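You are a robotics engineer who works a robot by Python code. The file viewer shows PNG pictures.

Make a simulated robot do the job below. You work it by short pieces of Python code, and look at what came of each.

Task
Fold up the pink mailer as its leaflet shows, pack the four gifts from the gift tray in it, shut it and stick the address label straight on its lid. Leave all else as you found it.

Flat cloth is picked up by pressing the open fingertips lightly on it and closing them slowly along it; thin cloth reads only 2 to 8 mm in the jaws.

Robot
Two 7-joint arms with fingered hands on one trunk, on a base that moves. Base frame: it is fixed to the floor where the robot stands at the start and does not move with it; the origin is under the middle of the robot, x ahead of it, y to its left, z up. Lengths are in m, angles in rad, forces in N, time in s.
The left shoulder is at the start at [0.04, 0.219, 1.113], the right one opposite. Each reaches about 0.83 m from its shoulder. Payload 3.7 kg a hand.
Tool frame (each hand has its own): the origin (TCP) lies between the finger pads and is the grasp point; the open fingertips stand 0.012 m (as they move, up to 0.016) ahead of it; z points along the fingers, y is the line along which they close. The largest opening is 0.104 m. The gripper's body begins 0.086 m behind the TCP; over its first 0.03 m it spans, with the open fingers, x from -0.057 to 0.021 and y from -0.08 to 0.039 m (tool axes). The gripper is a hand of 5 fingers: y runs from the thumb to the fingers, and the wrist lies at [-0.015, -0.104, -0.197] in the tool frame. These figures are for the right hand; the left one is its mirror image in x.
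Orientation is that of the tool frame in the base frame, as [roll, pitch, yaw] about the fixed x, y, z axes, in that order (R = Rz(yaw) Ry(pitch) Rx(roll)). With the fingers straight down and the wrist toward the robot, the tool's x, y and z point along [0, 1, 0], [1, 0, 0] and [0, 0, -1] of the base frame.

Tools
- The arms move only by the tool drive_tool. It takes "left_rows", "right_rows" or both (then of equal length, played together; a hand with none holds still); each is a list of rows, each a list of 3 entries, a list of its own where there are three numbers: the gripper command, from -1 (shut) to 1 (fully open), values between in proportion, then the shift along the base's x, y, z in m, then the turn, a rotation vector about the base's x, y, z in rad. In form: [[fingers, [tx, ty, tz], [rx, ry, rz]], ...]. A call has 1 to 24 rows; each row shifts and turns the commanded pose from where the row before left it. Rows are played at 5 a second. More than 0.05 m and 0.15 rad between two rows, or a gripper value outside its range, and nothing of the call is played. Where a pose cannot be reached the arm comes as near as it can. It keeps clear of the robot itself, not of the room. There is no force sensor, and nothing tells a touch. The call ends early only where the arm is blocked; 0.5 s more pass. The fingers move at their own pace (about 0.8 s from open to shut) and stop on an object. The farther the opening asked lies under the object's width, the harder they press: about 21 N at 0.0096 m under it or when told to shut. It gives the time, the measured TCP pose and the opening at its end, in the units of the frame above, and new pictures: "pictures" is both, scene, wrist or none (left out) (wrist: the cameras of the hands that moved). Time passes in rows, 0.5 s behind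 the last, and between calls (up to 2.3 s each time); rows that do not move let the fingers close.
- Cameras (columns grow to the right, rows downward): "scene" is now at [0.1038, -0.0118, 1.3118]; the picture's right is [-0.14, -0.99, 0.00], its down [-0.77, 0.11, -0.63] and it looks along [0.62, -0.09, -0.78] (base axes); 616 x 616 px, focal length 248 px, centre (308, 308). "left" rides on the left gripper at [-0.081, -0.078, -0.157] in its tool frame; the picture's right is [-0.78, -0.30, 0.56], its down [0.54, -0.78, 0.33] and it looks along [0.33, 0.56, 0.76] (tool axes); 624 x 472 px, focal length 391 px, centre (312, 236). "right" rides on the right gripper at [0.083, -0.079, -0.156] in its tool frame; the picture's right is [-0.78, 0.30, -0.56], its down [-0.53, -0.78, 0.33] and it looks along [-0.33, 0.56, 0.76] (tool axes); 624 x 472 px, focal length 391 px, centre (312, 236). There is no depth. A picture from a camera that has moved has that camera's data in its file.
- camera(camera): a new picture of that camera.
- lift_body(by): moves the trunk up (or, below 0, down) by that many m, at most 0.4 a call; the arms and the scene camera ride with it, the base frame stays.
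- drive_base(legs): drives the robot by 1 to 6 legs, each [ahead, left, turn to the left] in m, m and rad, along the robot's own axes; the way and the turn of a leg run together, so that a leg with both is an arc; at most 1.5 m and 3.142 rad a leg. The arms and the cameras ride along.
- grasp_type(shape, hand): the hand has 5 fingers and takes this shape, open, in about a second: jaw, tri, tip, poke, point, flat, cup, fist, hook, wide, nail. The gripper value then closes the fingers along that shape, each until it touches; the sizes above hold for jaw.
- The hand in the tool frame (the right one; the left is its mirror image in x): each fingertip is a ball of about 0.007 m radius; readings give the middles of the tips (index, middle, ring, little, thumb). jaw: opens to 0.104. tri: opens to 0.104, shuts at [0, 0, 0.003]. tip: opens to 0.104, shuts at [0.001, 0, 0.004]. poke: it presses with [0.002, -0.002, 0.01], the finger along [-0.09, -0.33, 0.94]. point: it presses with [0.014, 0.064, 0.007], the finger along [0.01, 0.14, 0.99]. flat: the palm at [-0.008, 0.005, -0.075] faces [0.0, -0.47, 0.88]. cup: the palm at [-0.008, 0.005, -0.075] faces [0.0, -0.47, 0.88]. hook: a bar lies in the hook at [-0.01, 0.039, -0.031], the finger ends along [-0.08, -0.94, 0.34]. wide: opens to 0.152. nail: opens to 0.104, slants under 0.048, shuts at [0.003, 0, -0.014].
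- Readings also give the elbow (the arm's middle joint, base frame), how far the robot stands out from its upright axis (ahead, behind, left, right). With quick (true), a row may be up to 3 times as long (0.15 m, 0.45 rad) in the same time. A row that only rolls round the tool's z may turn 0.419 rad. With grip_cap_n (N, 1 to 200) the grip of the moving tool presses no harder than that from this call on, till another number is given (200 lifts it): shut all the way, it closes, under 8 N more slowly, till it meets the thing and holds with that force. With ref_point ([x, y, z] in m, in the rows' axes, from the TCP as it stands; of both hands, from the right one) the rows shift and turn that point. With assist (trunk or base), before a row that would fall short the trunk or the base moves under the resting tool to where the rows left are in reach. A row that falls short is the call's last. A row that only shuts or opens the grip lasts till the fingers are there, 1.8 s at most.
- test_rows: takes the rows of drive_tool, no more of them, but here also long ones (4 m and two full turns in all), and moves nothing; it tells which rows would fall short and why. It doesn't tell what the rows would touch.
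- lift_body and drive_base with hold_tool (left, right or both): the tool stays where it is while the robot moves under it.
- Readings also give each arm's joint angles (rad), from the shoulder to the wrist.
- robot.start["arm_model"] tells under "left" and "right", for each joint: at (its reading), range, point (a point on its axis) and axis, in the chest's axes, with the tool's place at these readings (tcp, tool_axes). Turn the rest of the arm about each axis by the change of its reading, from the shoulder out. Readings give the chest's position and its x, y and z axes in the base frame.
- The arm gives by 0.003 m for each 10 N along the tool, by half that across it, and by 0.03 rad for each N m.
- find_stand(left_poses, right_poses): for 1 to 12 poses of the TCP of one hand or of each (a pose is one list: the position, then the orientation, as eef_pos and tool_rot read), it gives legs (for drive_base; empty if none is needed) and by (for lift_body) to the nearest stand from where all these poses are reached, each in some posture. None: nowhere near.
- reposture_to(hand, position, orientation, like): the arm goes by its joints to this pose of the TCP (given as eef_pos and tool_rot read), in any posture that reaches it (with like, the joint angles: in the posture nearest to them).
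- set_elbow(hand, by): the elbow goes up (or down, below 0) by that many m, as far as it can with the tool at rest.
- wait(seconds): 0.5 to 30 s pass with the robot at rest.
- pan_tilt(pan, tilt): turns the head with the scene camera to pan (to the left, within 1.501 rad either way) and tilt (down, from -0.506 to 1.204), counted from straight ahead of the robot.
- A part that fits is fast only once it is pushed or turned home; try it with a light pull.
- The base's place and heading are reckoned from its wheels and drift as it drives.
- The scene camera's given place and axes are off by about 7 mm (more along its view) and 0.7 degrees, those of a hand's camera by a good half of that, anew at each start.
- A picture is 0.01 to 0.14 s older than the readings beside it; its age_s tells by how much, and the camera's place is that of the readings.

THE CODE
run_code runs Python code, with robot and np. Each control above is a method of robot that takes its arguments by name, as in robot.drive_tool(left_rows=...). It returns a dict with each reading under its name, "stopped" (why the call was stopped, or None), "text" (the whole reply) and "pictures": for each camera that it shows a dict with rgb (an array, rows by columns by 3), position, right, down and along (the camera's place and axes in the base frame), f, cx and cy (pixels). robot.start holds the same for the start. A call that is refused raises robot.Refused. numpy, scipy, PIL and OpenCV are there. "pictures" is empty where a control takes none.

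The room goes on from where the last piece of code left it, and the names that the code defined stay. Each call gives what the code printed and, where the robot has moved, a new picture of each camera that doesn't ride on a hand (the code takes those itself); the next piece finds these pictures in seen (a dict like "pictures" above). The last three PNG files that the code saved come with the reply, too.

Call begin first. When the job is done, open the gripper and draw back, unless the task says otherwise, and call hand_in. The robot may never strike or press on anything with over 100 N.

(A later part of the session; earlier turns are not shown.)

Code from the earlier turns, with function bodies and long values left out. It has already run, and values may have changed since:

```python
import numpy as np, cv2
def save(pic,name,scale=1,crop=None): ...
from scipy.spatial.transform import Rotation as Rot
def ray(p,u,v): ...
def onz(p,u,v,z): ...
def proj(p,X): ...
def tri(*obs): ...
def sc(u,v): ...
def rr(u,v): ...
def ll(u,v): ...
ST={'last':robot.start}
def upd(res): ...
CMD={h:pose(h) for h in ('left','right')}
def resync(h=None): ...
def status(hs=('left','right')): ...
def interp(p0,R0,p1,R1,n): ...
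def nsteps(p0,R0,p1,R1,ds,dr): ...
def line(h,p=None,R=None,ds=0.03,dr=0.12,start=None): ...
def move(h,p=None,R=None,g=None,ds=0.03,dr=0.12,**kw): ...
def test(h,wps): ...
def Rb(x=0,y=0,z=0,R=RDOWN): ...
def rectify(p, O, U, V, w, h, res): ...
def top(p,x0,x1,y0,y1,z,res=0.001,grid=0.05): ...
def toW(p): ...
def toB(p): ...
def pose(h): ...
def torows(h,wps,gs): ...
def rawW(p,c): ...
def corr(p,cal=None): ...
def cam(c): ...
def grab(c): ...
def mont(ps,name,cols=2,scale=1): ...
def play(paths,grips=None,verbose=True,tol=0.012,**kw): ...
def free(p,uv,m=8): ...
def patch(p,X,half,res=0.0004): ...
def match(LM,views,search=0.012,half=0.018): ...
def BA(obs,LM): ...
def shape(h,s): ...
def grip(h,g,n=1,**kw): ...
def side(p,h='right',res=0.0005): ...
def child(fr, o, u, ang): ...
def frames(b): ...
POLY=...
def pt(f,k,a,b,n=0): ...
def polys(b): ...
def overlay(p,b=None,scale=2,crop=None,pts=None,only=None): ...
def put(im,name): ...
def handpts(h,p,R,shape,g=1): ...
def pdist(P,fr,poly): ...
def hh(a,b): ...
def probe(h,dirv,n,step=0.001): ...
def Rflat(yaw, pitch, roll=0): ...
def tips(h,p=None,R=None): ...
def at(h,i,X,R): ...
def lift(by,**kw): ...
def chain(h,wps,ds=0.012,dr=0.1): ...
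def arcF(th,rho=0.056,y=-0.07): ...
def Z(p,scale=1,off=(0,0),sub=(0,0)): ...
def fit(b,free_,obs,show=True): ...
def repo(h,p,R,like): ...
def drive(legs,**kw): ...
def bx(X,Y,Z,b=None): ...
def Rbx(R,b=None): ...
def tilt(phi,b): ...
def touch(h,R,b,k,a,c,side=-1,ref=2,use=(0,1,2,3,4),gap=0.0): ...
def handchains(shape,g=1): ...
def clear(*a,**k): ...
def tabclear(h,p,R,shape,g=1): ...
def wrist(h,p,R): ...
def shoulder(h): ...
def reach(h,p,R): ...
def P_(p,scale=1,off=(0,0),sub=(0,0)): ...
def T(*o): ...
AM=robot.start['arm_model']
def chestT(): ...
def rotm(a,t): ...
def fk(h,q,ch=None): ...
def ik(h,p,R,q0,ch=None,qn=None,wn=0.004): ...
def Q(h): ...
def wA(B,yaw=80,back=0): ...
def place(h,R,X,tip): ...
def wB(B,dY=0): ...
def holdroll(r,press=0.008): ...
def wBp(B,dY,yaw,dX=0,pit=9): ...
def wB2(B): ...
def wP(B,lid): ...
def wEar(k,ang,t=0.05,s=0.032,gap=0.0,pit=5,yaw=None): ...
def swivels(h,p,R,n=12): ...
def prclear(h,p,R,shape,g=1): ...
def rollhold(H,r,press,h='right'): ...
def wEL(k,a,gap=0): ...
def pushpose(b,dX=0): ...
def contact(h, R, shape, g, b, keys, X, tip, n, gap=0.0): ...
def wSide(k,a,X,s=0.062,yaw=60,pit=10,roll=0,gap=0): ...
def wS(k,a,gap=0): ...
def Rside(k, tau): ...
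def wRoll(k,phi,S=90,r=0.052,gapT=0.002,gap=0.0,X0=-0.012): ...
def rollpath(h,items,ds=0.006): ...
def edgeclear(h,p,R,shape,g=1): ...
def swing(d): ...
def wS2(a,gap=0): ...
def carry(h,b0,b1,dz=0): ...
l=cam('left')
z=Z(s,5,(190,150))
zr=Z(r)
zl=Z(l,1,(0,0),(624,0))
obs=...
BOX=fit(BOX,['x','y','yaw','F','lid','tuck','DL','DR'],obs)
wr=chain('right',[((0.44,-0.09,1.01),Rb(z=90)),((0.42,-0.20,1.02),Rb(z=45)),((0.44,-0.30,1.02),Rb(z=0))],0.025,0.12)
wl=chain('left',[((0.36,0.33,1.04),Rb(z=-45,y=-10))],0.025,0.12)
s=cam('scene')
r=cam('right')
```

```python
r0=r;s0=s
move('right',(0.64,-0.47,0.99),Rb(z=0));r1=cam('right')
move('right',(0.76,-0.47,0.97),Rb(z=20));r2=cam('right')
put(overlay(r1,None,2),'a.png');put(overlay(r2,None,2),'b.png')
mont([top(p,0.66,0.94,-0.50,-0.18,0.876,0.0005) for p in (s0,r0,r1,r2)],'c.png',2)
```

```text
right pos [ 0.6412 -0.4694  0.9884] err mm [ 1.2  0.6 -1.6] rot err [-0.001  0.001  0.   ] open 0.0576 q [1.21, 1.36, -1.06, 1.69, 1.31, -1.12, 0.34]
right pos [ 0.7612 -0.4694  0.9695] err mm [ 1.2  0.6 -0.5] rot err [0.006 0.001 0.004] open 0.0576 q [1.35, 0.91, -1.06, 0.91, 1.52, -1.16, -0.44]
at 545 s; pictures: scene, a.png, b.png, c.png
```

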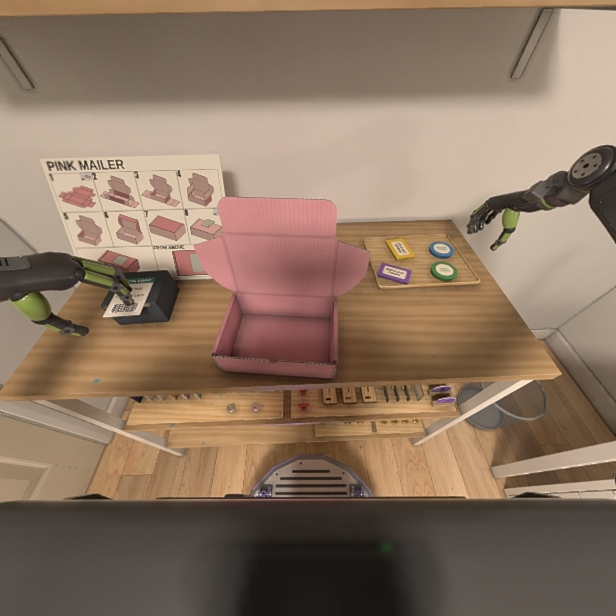

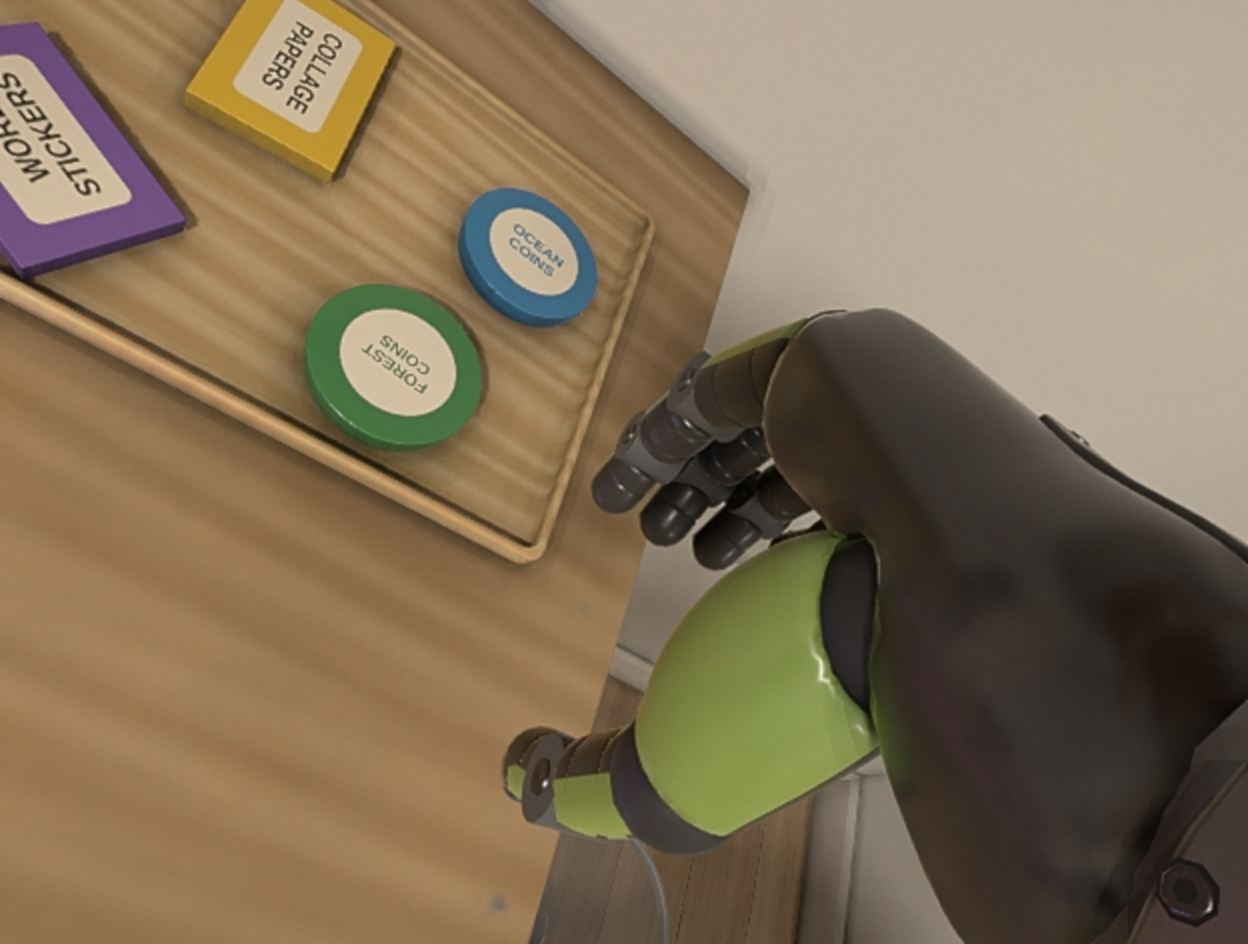

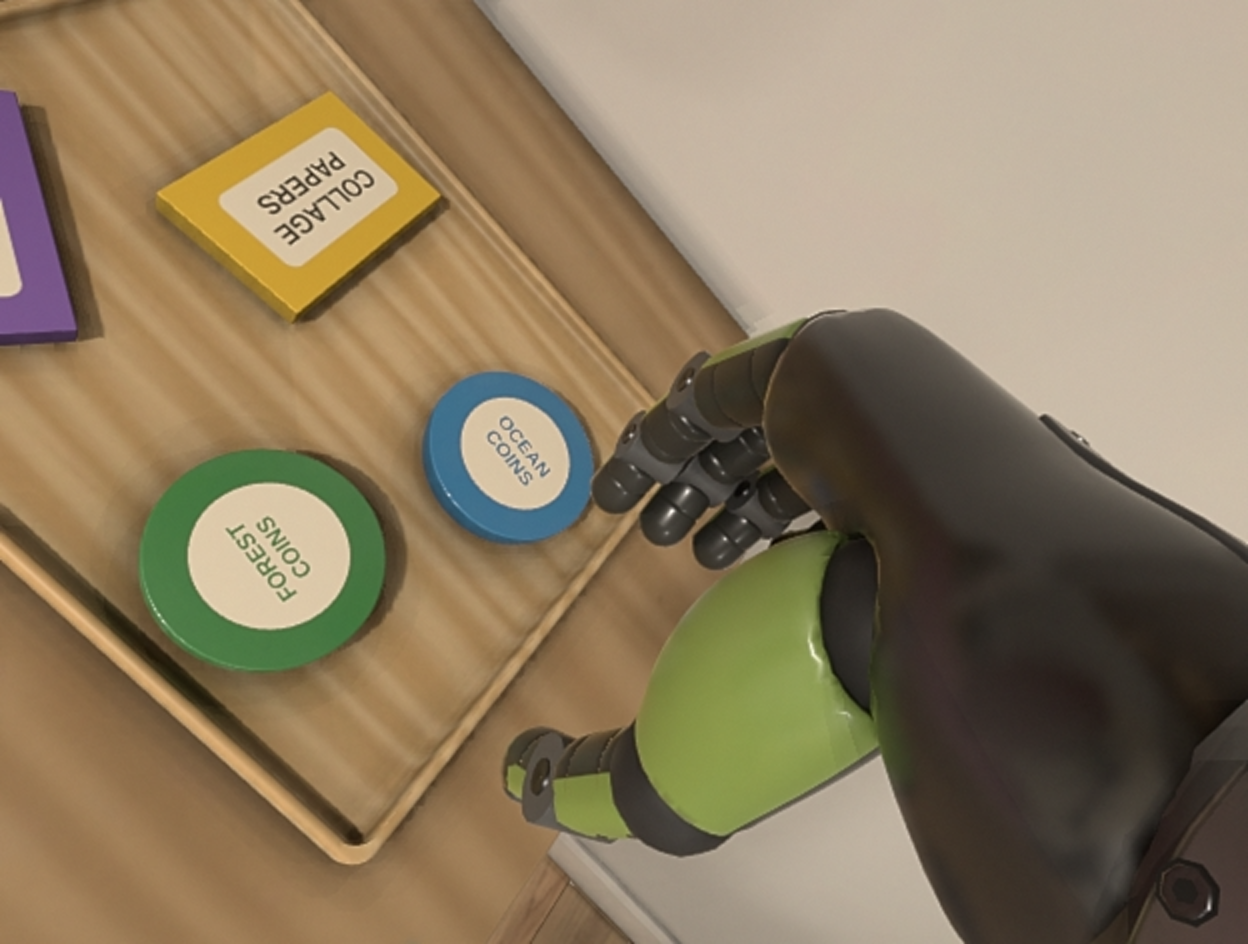

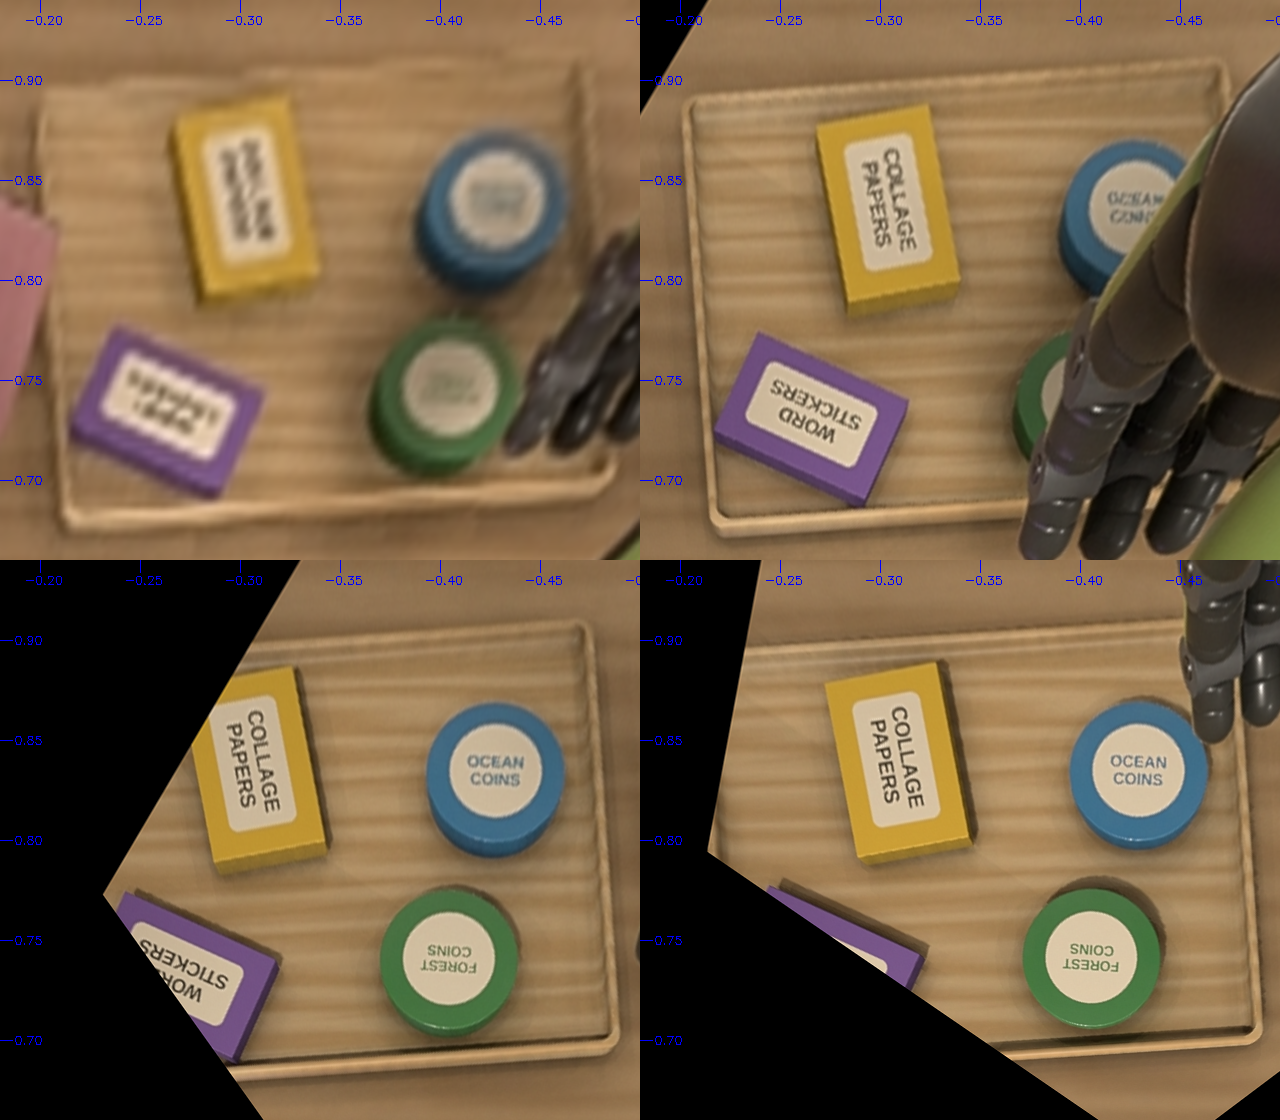

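```python
A0,A1,A2=P_(r0,2),P_(r1,2),P_(r2,2)
print('yellow top corners');
T(A0(625,262),A1(331,168),A2(295,311));T(A0(534,222),A1(185,91),A2(157,195));T(A0(646,166),A1(399,46),A2(442,196));T(A0(568,116),A2(331,92))
print('yellow bottom');T(A0(621,277),A1(329,182),A2(294,323))
print('purple');T(A0(550,314),A1(185,222),A2(77,332));T(A0(456,181),A1(38,23),A2(16,91));T(A0(477,355),A1(22,271))
for u,v in [(370,207),(456,181),(550,314),(477,355)]: print(np.round(onz(*A0(u,v),0.875),4))
print('green',T(A1(398,362),A2(269,556)),'blue',T(A1(534,251),A2(515,453)))
mont([overlay(r1,None,6,(80,30,200,110)),overlay(r0,None,6,(250,90,370,170)),overlay(r1,None,6,(210,85,330,165)),overlay(r0,None,6,(170,95,290,185))],'c.png',2)
print(ST['last']['right_fingertips'])
```

```text
yellow top corners
[ 0.8062 -0.3398  0.8721] [[-0.6, 3.2], [1.0, -1.3], [0.4, -3.6]]
[ 0.7961 -0.2839  0.8669] [[-0.1, -0.1], [0.7, 0.7], [-0.5, -0.7]]
[ 0.8958 -0.3255  0.8695] [[-0.3, 0.9], [0.2, -0.8], [0.2, -0.4]]
[ 0.8839 -0.269   0.8698] [[-0.0, 0.0], [0.0, -0.1]]
yellow bottom
[ 0.8047 -0.3423  0.8654] [[-0.5, 1.0], [1.5, -0.3], [-0.7, -1.3]]
purple
[ 0.746  -0.3156  0.8674] [[-0.3, 1.4], [0.9, -0.7], [-0.3, -1.6]]
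[ 0.7805 -0.2395  0.8697] [[-0.4, 0.2], [1.4, -0.6], [-1.0, 0.0]]
[ 0.6951 -0.2933  0.8693] [[-0.2, 1.3], [0.2, -2.0]]
[ 0.7273 -0.2167  0.875 ]
[ 0.7756 -0.24    0.875 ]
[ 0.7408 -0.3137  0.875 ]
[ 0.6922 -0.2921  0.875 ]
[ 0.7412 -0.4045  0.8738] [[0.5, 0.7], [-0.4, -1.0]]
[ 0.8352 -0.4282  0.8748] [[0.5, 0.8], [-0.3, -1.0]]
green [ 0.74119321 -0.40452747  0.87384078] blue [ 0.83523883 -0.42817931  0.87479762]
[[0.0058, 0.035, 0.0042], [-0.0114, 0.0363, 0.0045], [-0.027, 0.0355, 0.0], [-0.0432, 0.0375, -0.0118], [-0.0006, -0.0369, 0.0031]]
at 545 s; pictures: c.png
```

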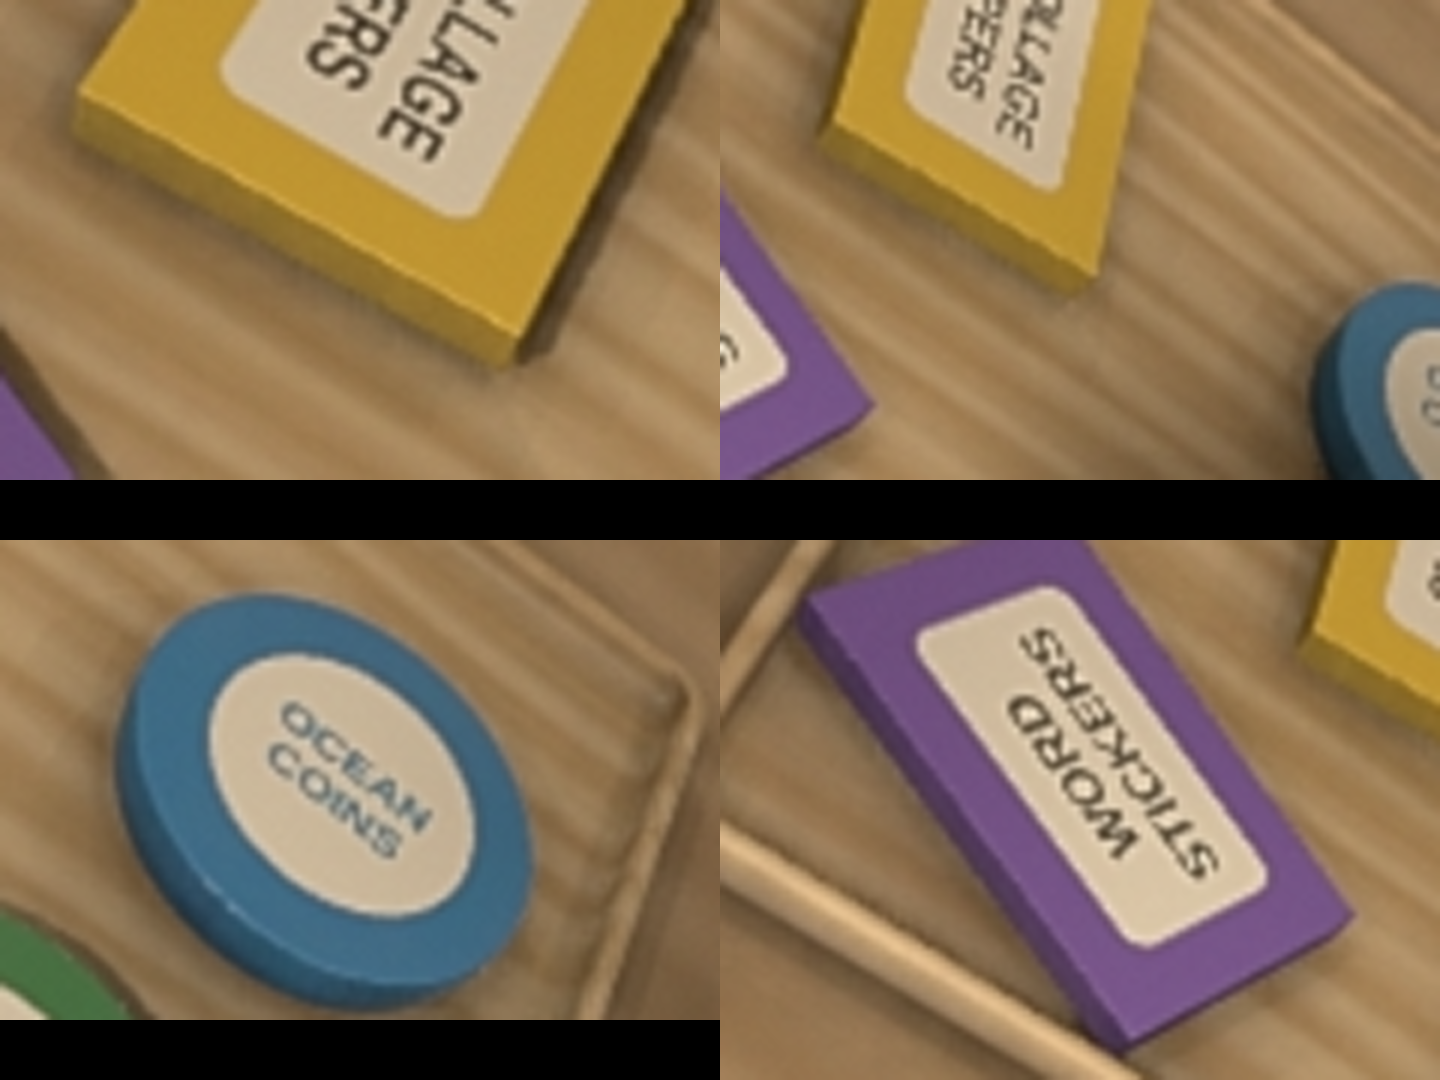

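```python
def thick(A,top_,bot_,z=0.873):
    X=onz(*A(*top_),z);p,u,v=A(*bot_)
    ts=np.arange(0,0.03,0.0002);e=[np.linalg.norm(proj(p,X-[0,0,t])[0]-[u,v]) for t in ts];return round(ts[int(np.argmin(e))],4),round(min(e),2)
B1=P_(r1,6,(80,30));B0=P_(r0,6,(250,90),(720,0));B2=P_(r1,6,(210,85),(0,540));B3=P_(r0,6,(170,95),(720,540))
print(thick(B1,(521,333),(513,368)),thick(B1,(80,90),(72,132)),thick(B0,(1098,275),(1077,298)),thick(B3,(1132,1040),(1122,1056)),thick(B3,(810,594),(800,620)),thick(B2,(232,910),(205,935)))
for yaw in (-20,0,20,45,70,90):
  for X,Y in ((0.008,0.045),(0.008,-0.045)):
    for g in (0.35,0.65):
        print(yaw,X,Y,g,clear('right',bx(X,Y,0.012),Rbx(Rb(z=yaw)),'jaw',g,BOX,0.015))
```

```text
(np.float64(0.0072), np.float64(1.1)) (np.float64(0.0076), np.float64(0.05)) (np.float64(0.0078), np.float64(0.35)) (np.float64(0.0048), np.float64(0.58)) (np.float64(0.0064), np.float64(0.53)) (np.float64(0.0082), np.float64(0.75))
-20 0.008 0.045 0.35 {'base': 1.0, 'B': 11.8}
-20 0.008 0.045 0.65 {'base': 1.0, 'B': 10.2}
-20 0.008 -0.045 0.35 {'base': 1.0, 'B': 11.8, 'BR': -0.5, 'SR': 3.2, 'MR': -0.1, 'IR': -6.3}
-20 0.008 -0.045 0.65 {'base': 1.0, 'B': 10.2, 'BR': -1.1, 'SR': 2.6, 'MR': -0.2, 'IR': -6.9}
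0 0.008 0.045 0.35 {'base': 1.0, 'B': 4.7, 'lid': 14.2}
0 0.008 0.045 0.65 {'base': 1.0, 'B': 2.9, 'lid': 12.9}
0 0.008 -0.045 0.35 {'base': 1.0, 'B': 4.7, 'lid': 14.2, 'MR': 10.5, 'IR': 9.6}
0 0.008 -0.045 0.65 {'base': 1.0, 'B': 2.9, 'lid': 12.9, 'MR': 10.6, 'IR': 9.6}
20 0.008 0.045 0.35 {'base': 1.0, 'B': -6.6, 'lid': 5.0}
20 0.008 0.045 0.65 {'base': 1.0, 'B': -8.3, 'lid': 4.2}
20 0.008 -0.045 0.35 {'base': 1.0, 'B': -6.6, 'lid': 5.0}
20 0.008 -0.045 0.65 {'base': 1.0, 'B': -8.3, 'lid': 4.2}
45 0.008 0.045 0.35 {'base': 1.0, 'B': -9.6, 'lid': 0.7}
45 0.008 0.045 0.65 {'base': 1.0, 'B': -9.1, 'lid': 0.2, 'IL': 14.1}
45 0.008 -0.045 0.35 {'base': 1.0, 'B': -9.6, 'lid': 0.7}
45 0.008 -0.045 0.65 {'base': 1.0, 'B': -9.1, 'lid': 0.2}
70 0.008 0.045 0.35 {'base': 1.0, 'B': 0.6, 'lid': 6.0, 'BL': 11.0, 'SL': 14.7, 'IL': 5.2}
70 0.008 0.045 0.65 {'base': 1.0, 'B': -0.0, 'lid': 5.7, 'BL': 9.4, 'SL': 13.1, 'IL': 3.6}
70 0.008 -0.045 0.35 {'base': 1.0, 'B': 0.6, 'lid': 6.0, 'IR': 11.1}
70 0.008 -0.045 0.65 {'base': 1.0, 'B': -0.0, 'lid': 5.7, 'FR': 13.8, 'IR': 8.0}
90 0.008 0.045 0.35 {'base': 1.0, 'FL': 13.2, 'BL': 3.9, 'SL': 7.6, 'ML': 10.0, 'IL': -1.9}
90 0.008 0.045 0.65 {'base': 1.0, 'FL': 10.7, 'BL': 2.1, 'SL': 5.8, 'ML': 8.9, 'IL': -3.7}
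90 0.008 -0.045 0.35 {'base': 1.0, 'BR': 14.2, 'MR': 13.1, 'IR': 8.4}
90 0.008 -0.045 0.65 {'base': 1.0, 'FR': 14.5, 'BR': 10.9, 'SR': 14.6, 'MR': 13.3, 'IR': 5.1}
at 545 s; pictures: none, as the robot has not moved
```

```python
move('right',(0.72,-0.44,0.98),Rb(z=0))
drive([[0,0,0.3]],hold_tool='right')
shape('right','tri')
status()
print(shoulder('right'),ST['last']['right_fingertips'])
for nm,p,yaw in (('green',(0.741,-0.405),-55),('green',(0.741,-0.405),55),('blue',(0.835,-0.428),-10),('purple',(0.735,-0.267),-25),('yellow',(0.84,-0.307),-80),('boxL',bx(0.005,0.045,0)[:2],-14),('boxR',bx(0.005,-0.04,0)[:2],-4)):
    P=np.array([p[0],p[1],0.876]);R=Rb(z=yaw);q,e=ik('right',P,R,Q('right'))
    print(nm,yaw,reach('right',P,R),np.round(q,2),round(e,4),'elbow',np.round(fk('right',q)[2][3],2))
print(AM['right']['range'])
s=cam('scene');r=cam('right')
mont([overlay(s,BOX,1),top(r,0.66,0.94,-0.50,-0.18,0.873,0.0005)],'c.png',2)
```

```text
right pos [ 0.7205 -0.439   0.9783] err mm [ 0.5  1.  -1.7] rot err [ 0.004 -0.006 -0.002] open 0.0576 q [1.3, 1.09, -1.12, 1.42, 1.22, -1.14, 0.32]
base [ 0.128  -0.0283  0.    ] 0.302 None [0.504, 0.349, 0.57, 0.635]
tri 0.0979 [[0.0084, 0.0574, 0.003], [-0.0083, 0.059, 0.004], [-0.0245, -0.0076, -0.0529], [-0.0363, -0.0087, -0.0577], [-0.0008, -0.0589, 0.0023]] [ 0.7191 -0.4432  0.9775]
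left pos [0.3551 0.3828 1.0422] err mm [ 0.2 -0.   0. ] rot err [ 0.001  0.002 -0.   ] open 0.0587 q [0.02, 1.04, 0.65, 2.22, 1.72, -1.61, -0.25]
right pos [ 0.7191 -0.4432  0.9775] err mm [-0.  -0.1  0.1] rot err [0. 0. 0.] open 0.0979 q [1.19, 1.63, -1.15, 1.64, 1.38, -1.0, 0.38]
[ 0.2307515  -0.22788855  1.15617931] [[0.0084, 0.0574, 0.003], [-0.0083, 0.059, 0.004], [-0.0245, -0.0076, -0.0529], [-0.0363, -0.0087, -0.0577], [-0.0008, -0.0589, 0.0023]]
green -55 0.457 [ 1.1   1.26 -1.24  1.58  0.78 -1.48  1.64] 0.0002 elbow [ 0.42 -0.48  1.11]
green 55 0.543 [ 0.92  1.31 -0.98  1.09  2.01 -1.11 -1.08] 0.0003 elbow [ 0.4  -0.49  1.11]
blue -10 0.543 [ 1.16  1.17 -1.23  1.09  1.16 -0.87  0.49] 0.0001 elbow [ 0.44 -0.46  1.11]
purple -25 0.412 [ 1.09  1.15 -1.23  1.8   0.72 -1.4   1.43] 0.0002 elbow [ 0.44 -0.46  1.09]
yellow -80 0.583 [ 1.36  0.62 -1.41  0.75  0.81 -1.64  1.83] 0.0003 elbow [ 0.53 -0.31  1.1 ]
boxL -14 0.379 [ 1.29  0.22 -1.58  1.94  0.76 -1.99  2.14] 0.0004 elbow [ 0.53 -0.19  1.07]
boxR -4 0.295 [ 1.1   0.53 -1.44  2.27  0.57 -1.99  1.86] 0.0004 elbow [ 0.52 -0.29  1.03]
[[-1.15192, 2.96706], [-0.40143, 2.56563], [-2.56563, 2.56563], [0.03491, 2.51327], [-2.86234, 2.86234], [-2.00713, 2.00713], [-3.00197, 3.00197]]
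at 550 s; pictures: scene, c.png
```

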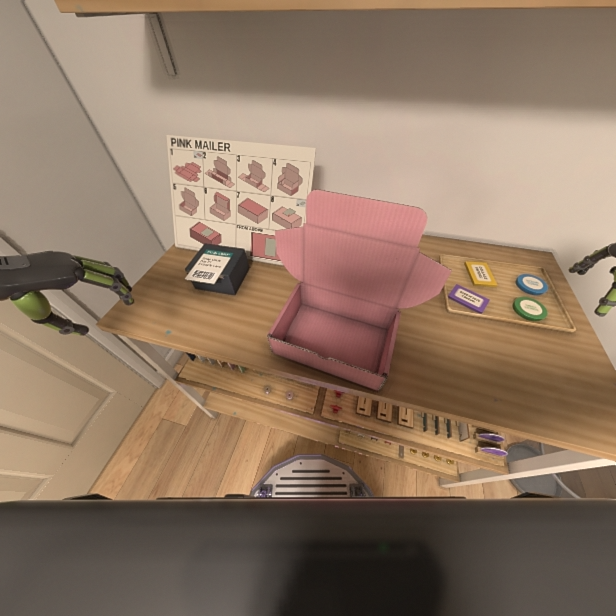

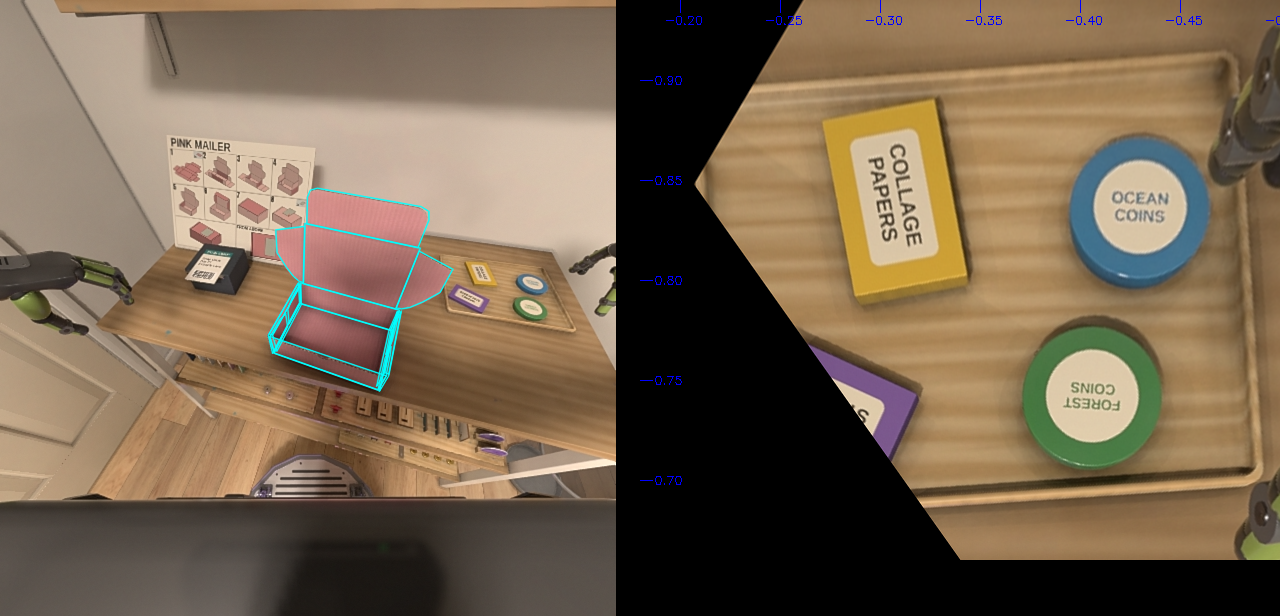

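```python
def armclear(h,q,b=None):
    b=b or BOX;J=fk(h,q)[2];f=frames(b)
    e,w=J[3],J[5];P=np.linspace(e,w,20)
    return {k:round(float((pdist(P,f[k],POLY[k])-0.055).min())*1000) for k in ('lid','tuck','DR','DL')}
for yaw in (70,80,90):
  for X,Y,g in ((0.006,0.033,0.35),(0.006,-0.045,0.6)):
    P=bx(X,Y,0.012);R=Rbx(Rb(z=yaw));q,e=ik('right',P,R,[1.2,1.0,-1.1,1.8,1.8,-1.3,-0.5])
    print(yaw,Y,reach('right',P,R),np.round(q,2),round(e,4),'elbow',np.round(fk('right',q)[2][3],2),armclear('right',q),clear('right',P,R,'tri',g,BOX,0.015))
```

```text
70 0.033 0.342 [ 0.92  0.61 -1.13  2.09  0.85 -1.26  0.45] 0.0002 elbow [ 0.49 -0.32  1.  ] {'lid': 52, 'tuck': 56, 'DR': 52, 'DL': 152} {'base': 1.0, 'B': 10.3, 'lid': 11.7}
70 -0.045 0.3 [ 0.85  0.88 -1.07  2.25  0.94 -1.16  0.38] 0.0003 elbow [ 0.46 -0.4   1.02] {'lid': 62, 'tuck': 66, 'DR': 57, 'DL': 221} {'base': 1.0, 'B': 10.3, 'lid': 11.7, 'FR': 14.3, 'IR': 8.5}
80 0.033 0.354 [ 0.97  0.64 -1.16  2.04  1.01 -1.17  0.24] 0.0002 elbow [ 0.5  -0.33  1.01] {'lid': 36, 'tuck': 38, 'DR': 36, 'DL': 145} {'base': 1.0, 'B': 13.9, 'lid': 14.7, 'IL': 12.9}
80 -0.045 0.315 [ 0.91  0.91 -1.12  2.19  1.11 -1.08  0.16] 0.0002 elbow [ 0.46 -0.41  1.04] {'lid': 46, 'tuck': 50, 'DR': 39, 'DL': 216} {'base': 1.0, 'B': 13.9, 'lid': 14.7, 'FR': 12.3, 'BR': 13.3, 'MR': 14.2, 'IR': 6.3}
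90 0.033 0.369 [ 1.03  0.65 -1.2   1.98  1.18 -1.1   0.02] 0.0002 elbow [ 0.5  -0.33  1.03] {'lid': 18, 'tuck': 20, 'DR': 19, 'DL': 136} {'base': 1.0, 'IL': 10.1}
90 -0.045 0.331 [ 0.97  0.91 -1.17  2.13  1.28 -1.04 -0.09] 0.0002 elbow [ 0.47 -0.4   1.05] {'lid': 30, 'tuck': 34, 'DR': 21, 'DL': 210} {'base': 1.0, 'FR': 14.0, 'BR': 11.4, 'MR': 13.3, 'IR': 5.6}
at 550 s; pictures: none, as the robot has not moved
```

```python
GIFT={'green':(0.742,-0.406,65,0.55),'blue':(0.837,-0.430,-5,0.55),'purple':(0.737,-0.267,-25,0.35),'yellow':(0.843,-0.307,-80,0.35)}
def Rg(yaw,lev=1.0): return Rb(z=yaw)*Rot.from_euler('x',-lev,degrees=True)
print(np.round(Rg(0).apply([[0,0.04,0.004],[0,-0.04,0.0023]]),4))
def hover(nm,z=0.892):
    x,y,yaw,g=GIFT[nm];R=Rg(yaw)
    play({'right':chain('right',[((x,y,0.95),R)],0.03,0.12)+line('right',(x,y,z),R,0.015,0.1,start=(np.array([x,y,0.95]),R))},{'right':g})
    r=cam('right');print(ST['last']['right_fingertips']);return r
r=hover('green')
tp=tips('right');print(np.round(tp,4))
mont([overlay(r,None,1),overlay(top(r,0.68,0.81,-0.47,-0.34,0.874,0.0003) if False else r,None,1,pts=[[p[0],p[1],0.874] for p in tp[[0,1,4]]]),top(r,0.67,0.81,-0.49,-0.33,0.874,0.0003)],'c.png',2)
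```

```text
[[ 0.0401  0.     -0.0033]
 [-0.04    0.     -0.003 ]]
right pos [ 0.7426 -0.4028  0.8948] err mm [0.6 3.2 2.8] rot err [ 0.004 -0.003 -0.002] open 0.0806 q [1.07, 1.28, -1.07, 0.99, 2.08, -1.26, -1.28]
[[0.0085, 0.0462, 0.0033], [-0.008, 0.0471, 0.0046], [-0.0255, -0.0071, -0.0549], [-0.0379, -0.0084, -0.0624], [-0.0002, -0.0479, 0.0023]]
[[ 0.7545 -0.3573  0.8925]
 [ 0.7699 -0.3635  0.8913]
 [ 0.7621 -0.4212  0.9496]
 [ 0.7727 -0.4278  0.957 ]
 [ 0.7224 -0.4462  0.8914]]
at 554 s; pictures: scene, c.png
```

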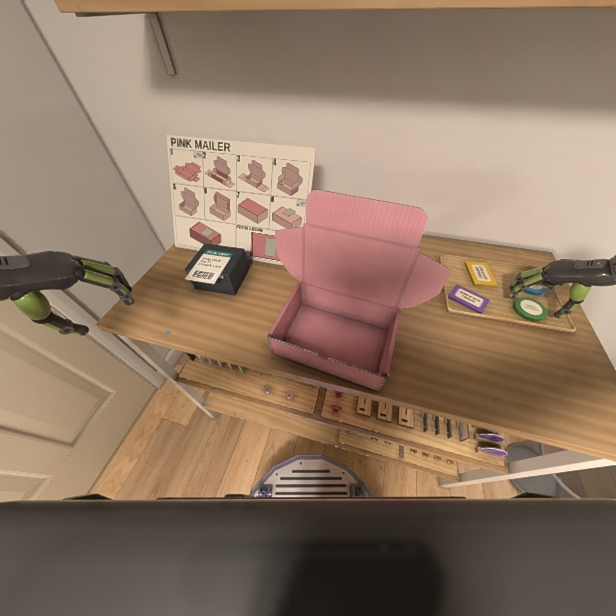

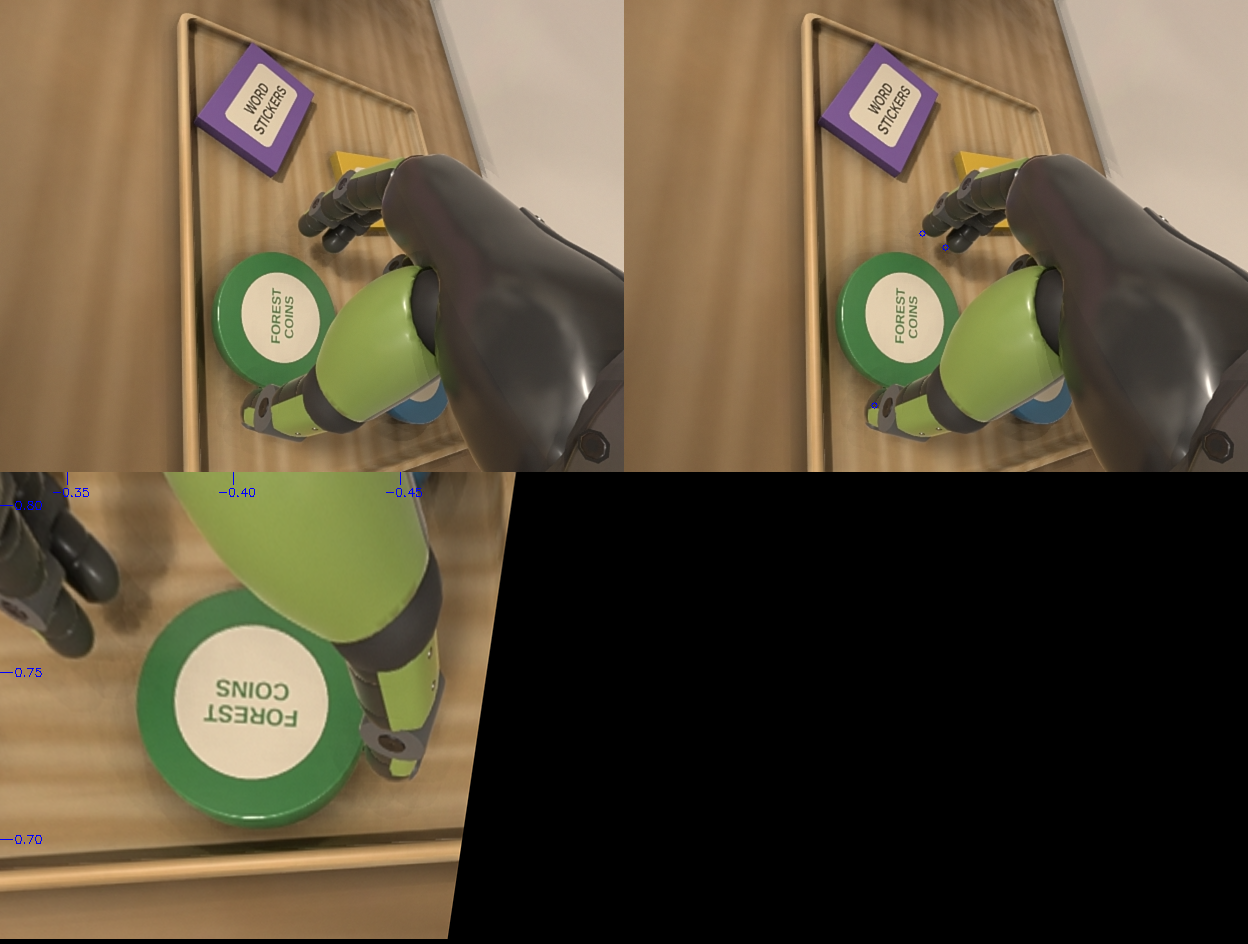

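```python
def servo(h,p,R=None,n=2,axes=(1,1,1)):
    # command so that the measured TCP gets to p
    p=np.array(p,float)
    for i in range(n):
        e=(p-pose(h)[0])*axes
        if np.abs(e).max()<0.0008: break
        move(h,CMD[h][0]+e,R,ds=0.006,verbose=False)
    print('servo',np.round(pose(h)[0],4),'cmd',np.round(CMD[h][0],4))
def down(h,n,step=0.0015):
    for i in range(n):
        move(h,CMD[h][0]-[0,0,step],verbose=False);tp=np.array(ST['last'][h+'_fingertips'])
        print('cmd',round(CMD[h][0][2],4),'pos',np.round(pose(h)[0],4),'tips',tp[[0,1,4]].tolist(),'rot',np.round((pose(h)[1]*CMD[h][1].inv()).as_rotvec(),3))
servo('right',(0.7415,-0.4057,0.882))
down('right',6)
r=cam('right');put(overlay(r,None,3,(180,180,420,460)),'a.png')
```

```text
servo [ 0.741  -0.4052  0.8832] cmd [ 0.7402 -0.4078  0.8805]
cmd 0.879 pos [ 0.7414 -0.4054  0.8813] tips [[0.0085, 0.0462, 0.0033], [-0.008, 0.0471, 0.0046], [-0.0002, -0.0479, 0.0023]] rot [ 0.003 -0.001 -0.003]
cmd 0.8775 pos [ 0.7409 -0.4051  0.879 ] tips [[0.0085, 0.0462, 0.0033], [-0.008, 0.0471, 0.0046], [-0.0002, -0.0479, 0.0023]] rot [ 0.003 -0.001 -0.003]
cmd 0.876 pos [ 0.7407 -0.4056  0.8774] tips [[0.0085, 0.0462, 0.0033], [-0.008, 0.0471, 0.0046], [-0.0002, -0.0479, 0.0023]] rot [ 0.003 -0.001 -0.003]
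cmd 0.8745 pos [ 0.74   -0.4055  0.8769] tips [[0.0085, 0.0462, 0.0033], [-0.008, 0.0471, 0.0046], [-0.0002, -0.0479, 0.0023]] rot [ 0.003 -0.001 -0.003]
cmd 0.873 pos [ 0.74   -0.4056  0.8756] tips [[0.0085, 0.0462, 0.0033], [-0.008, 0.0471, 0.0046], [-0.0003, -0.049, 0.0026]] rot [ 0.001 -0.    -0.003]
cmd 0.8715 pos [ 0.74   -0.4056  0.8755] tips [[0.0085, 0.0462, 0.0033], [-0.008, 0.0471, 0.0046], [-0.0003, -0.049, 0.0026]] rot [ 0.    -0.002 -0.003]
at 558 s; pictures: scene, a.png
```

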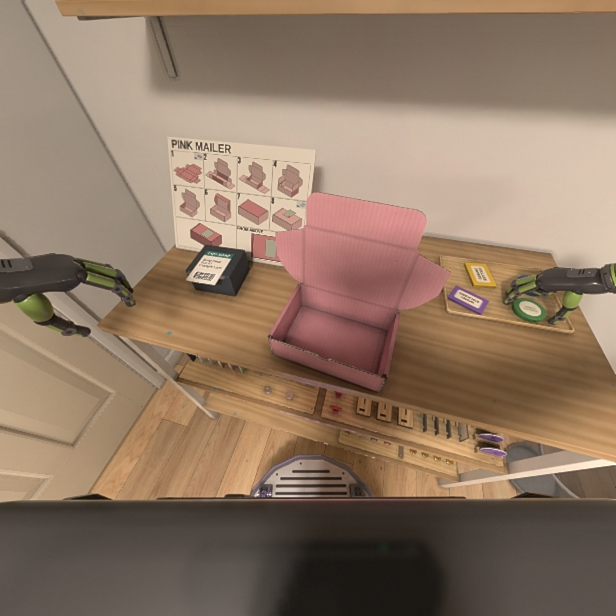

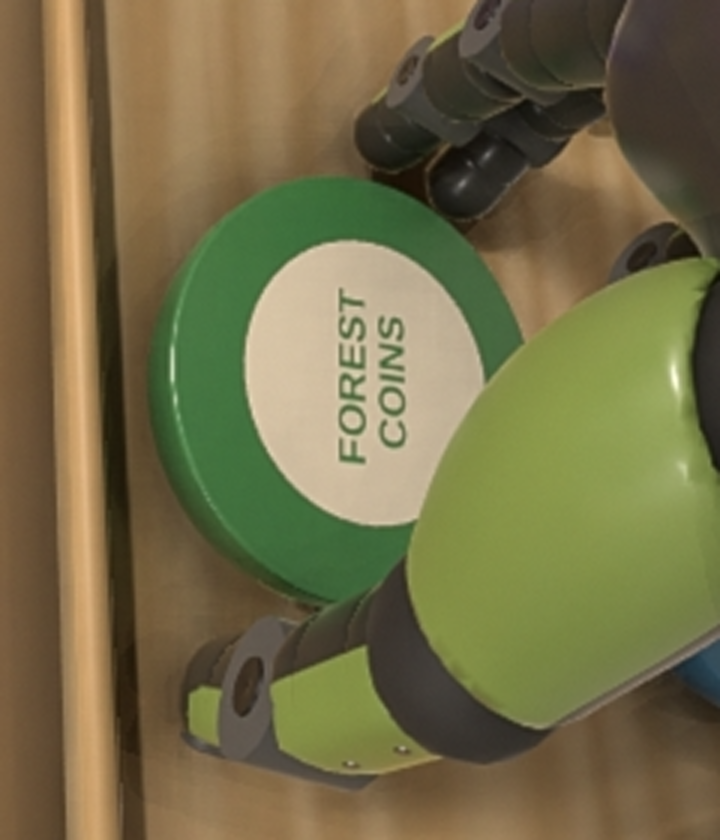

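```python
move('right',CMD['right'][0]+[0,0,0.002],verbose=False)
grip('right',-1,2,grip_cap_n=10)
status(('right',))
p0=CMD['right'][0].copy()
move('right',p0+[0,0,0.03],ds=0.006)
print(ST['last']['right_fingertips'])
r=cam('right');put(overlay(r,None,3,(150,150,420,460)),'a.png')
```

```text
grip -1 0.0636 [[0.0093, 0.0368, 0.0041], [-0.0076, 0.0379, 0.0037], [-0.0251, -0.0075, -0.0579], [-0.0356, -0.0077, -0.064], [0.0, -0.0407, 0.0035]]
right pos [ 0.7393 -0.4068  0.8769] err mm [-0.8  1.   3.4] rot err [-0.    -0.001 -0.002] open 0.0636 q [1.03, 1.27, -1.09, 0.97, 2.11, -1.23, -1.32]
right pos [ 0.7401 -0.4058  0.9044] err mm [-0.1  2.   0.9] rot err [ 0.004 -0.003 -0.002] open 0.0631 q [1.08, 1.29, -1.07, 1.0, 2.08, -1.27, -1.27]
[[0.009, 0.0378, 0.0044], [-0.0076, 0.0379, 0.0037], [-0.0249, -0.0046, -0.0654], [-0.0366, -0.005, -0.0712], [0.0, -0.0407, 0.0035]]
at 562 s; pictures: scene, a.png
```

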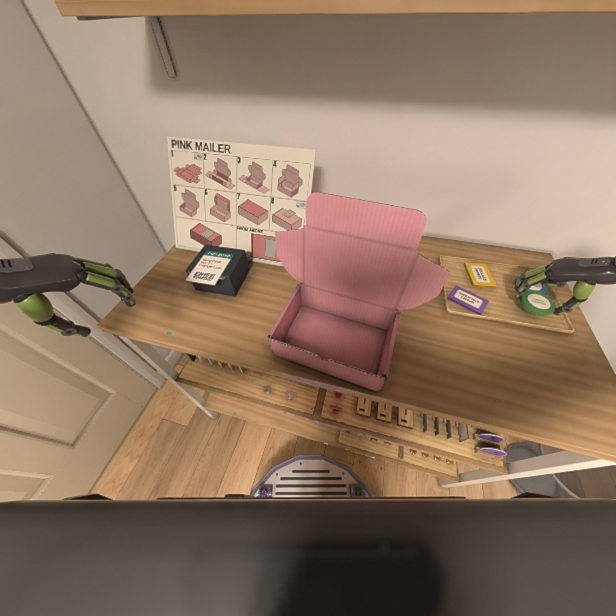

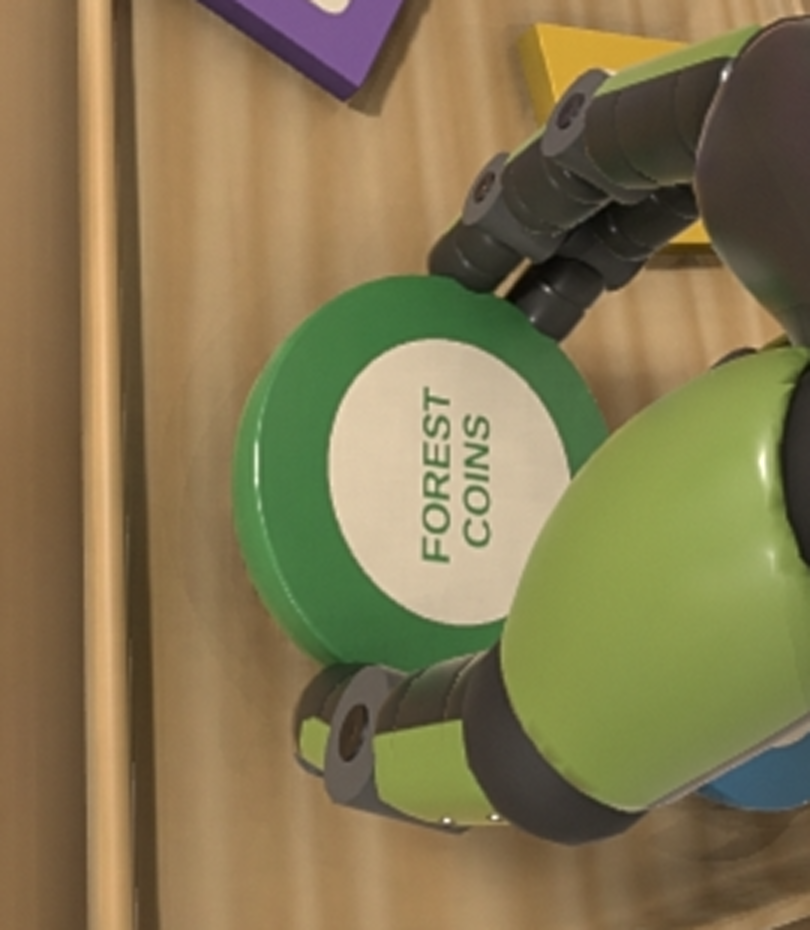

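```python
Rp=Rg(78)
w=chain('right',[((0.72,-0.40,0.96),Rg(65)),((0.53,-0.33,0.975),Rp),((0.522,-0.10,0.975),Rp),(bx(0.004,-0.046,0.112),Rp)],0.018,0.1)
q=Q('right');mn=999
for p,R in w:
    q,e=ik('right',p,R,q);mn=min(mn,min(armclear('right',q).values()))
print(len(w),mn,min(reach('right',*x) for x in w),np.round(q,2))
print('every row' in test('right',w[:24])['text'])
play({'right':w})
s=cam('scene');r=cam('right');print(ST['last']['right_fingertips'])
put(overlay(s,BOX,4,(250,170,480,410)),'a.png');put(overlay(r,BOX,2),'b.png')
```

```text
34 60 0.283 [ 1.21  0.94 -1.11  2.25  1.38 -1.18  0.2 ]
every row is in reach
right fingertips at the last pose, as now bent (base frame): [[0.65, -0.404, 0.973], [0.666, -0.405, 0.973], [0.679, -0.451, 1.042], [0.691, -0.452, 1.047], [0.652, -0.482, 0.972]]
True
right pos [ 0.522  -0.0103  0.9754] err mm [0.  3.9 0.4] rot err [ 0.004  0.001 -0.   ] open 0.063 q [1.21, 0.94, -1.09, 2.25, 1.39, -1.19, 0.2]
[[0.009, 0.0378, 0.0044], [-0.0076, 0.0379, 0.0037], [-0.0249, -0.0046, -0.0654], [-0.0366, -0.005, -0.0712], [0.0, -0.0407, 0.0035]]
at 571 s; pictures: scene, a.png, b.png
```

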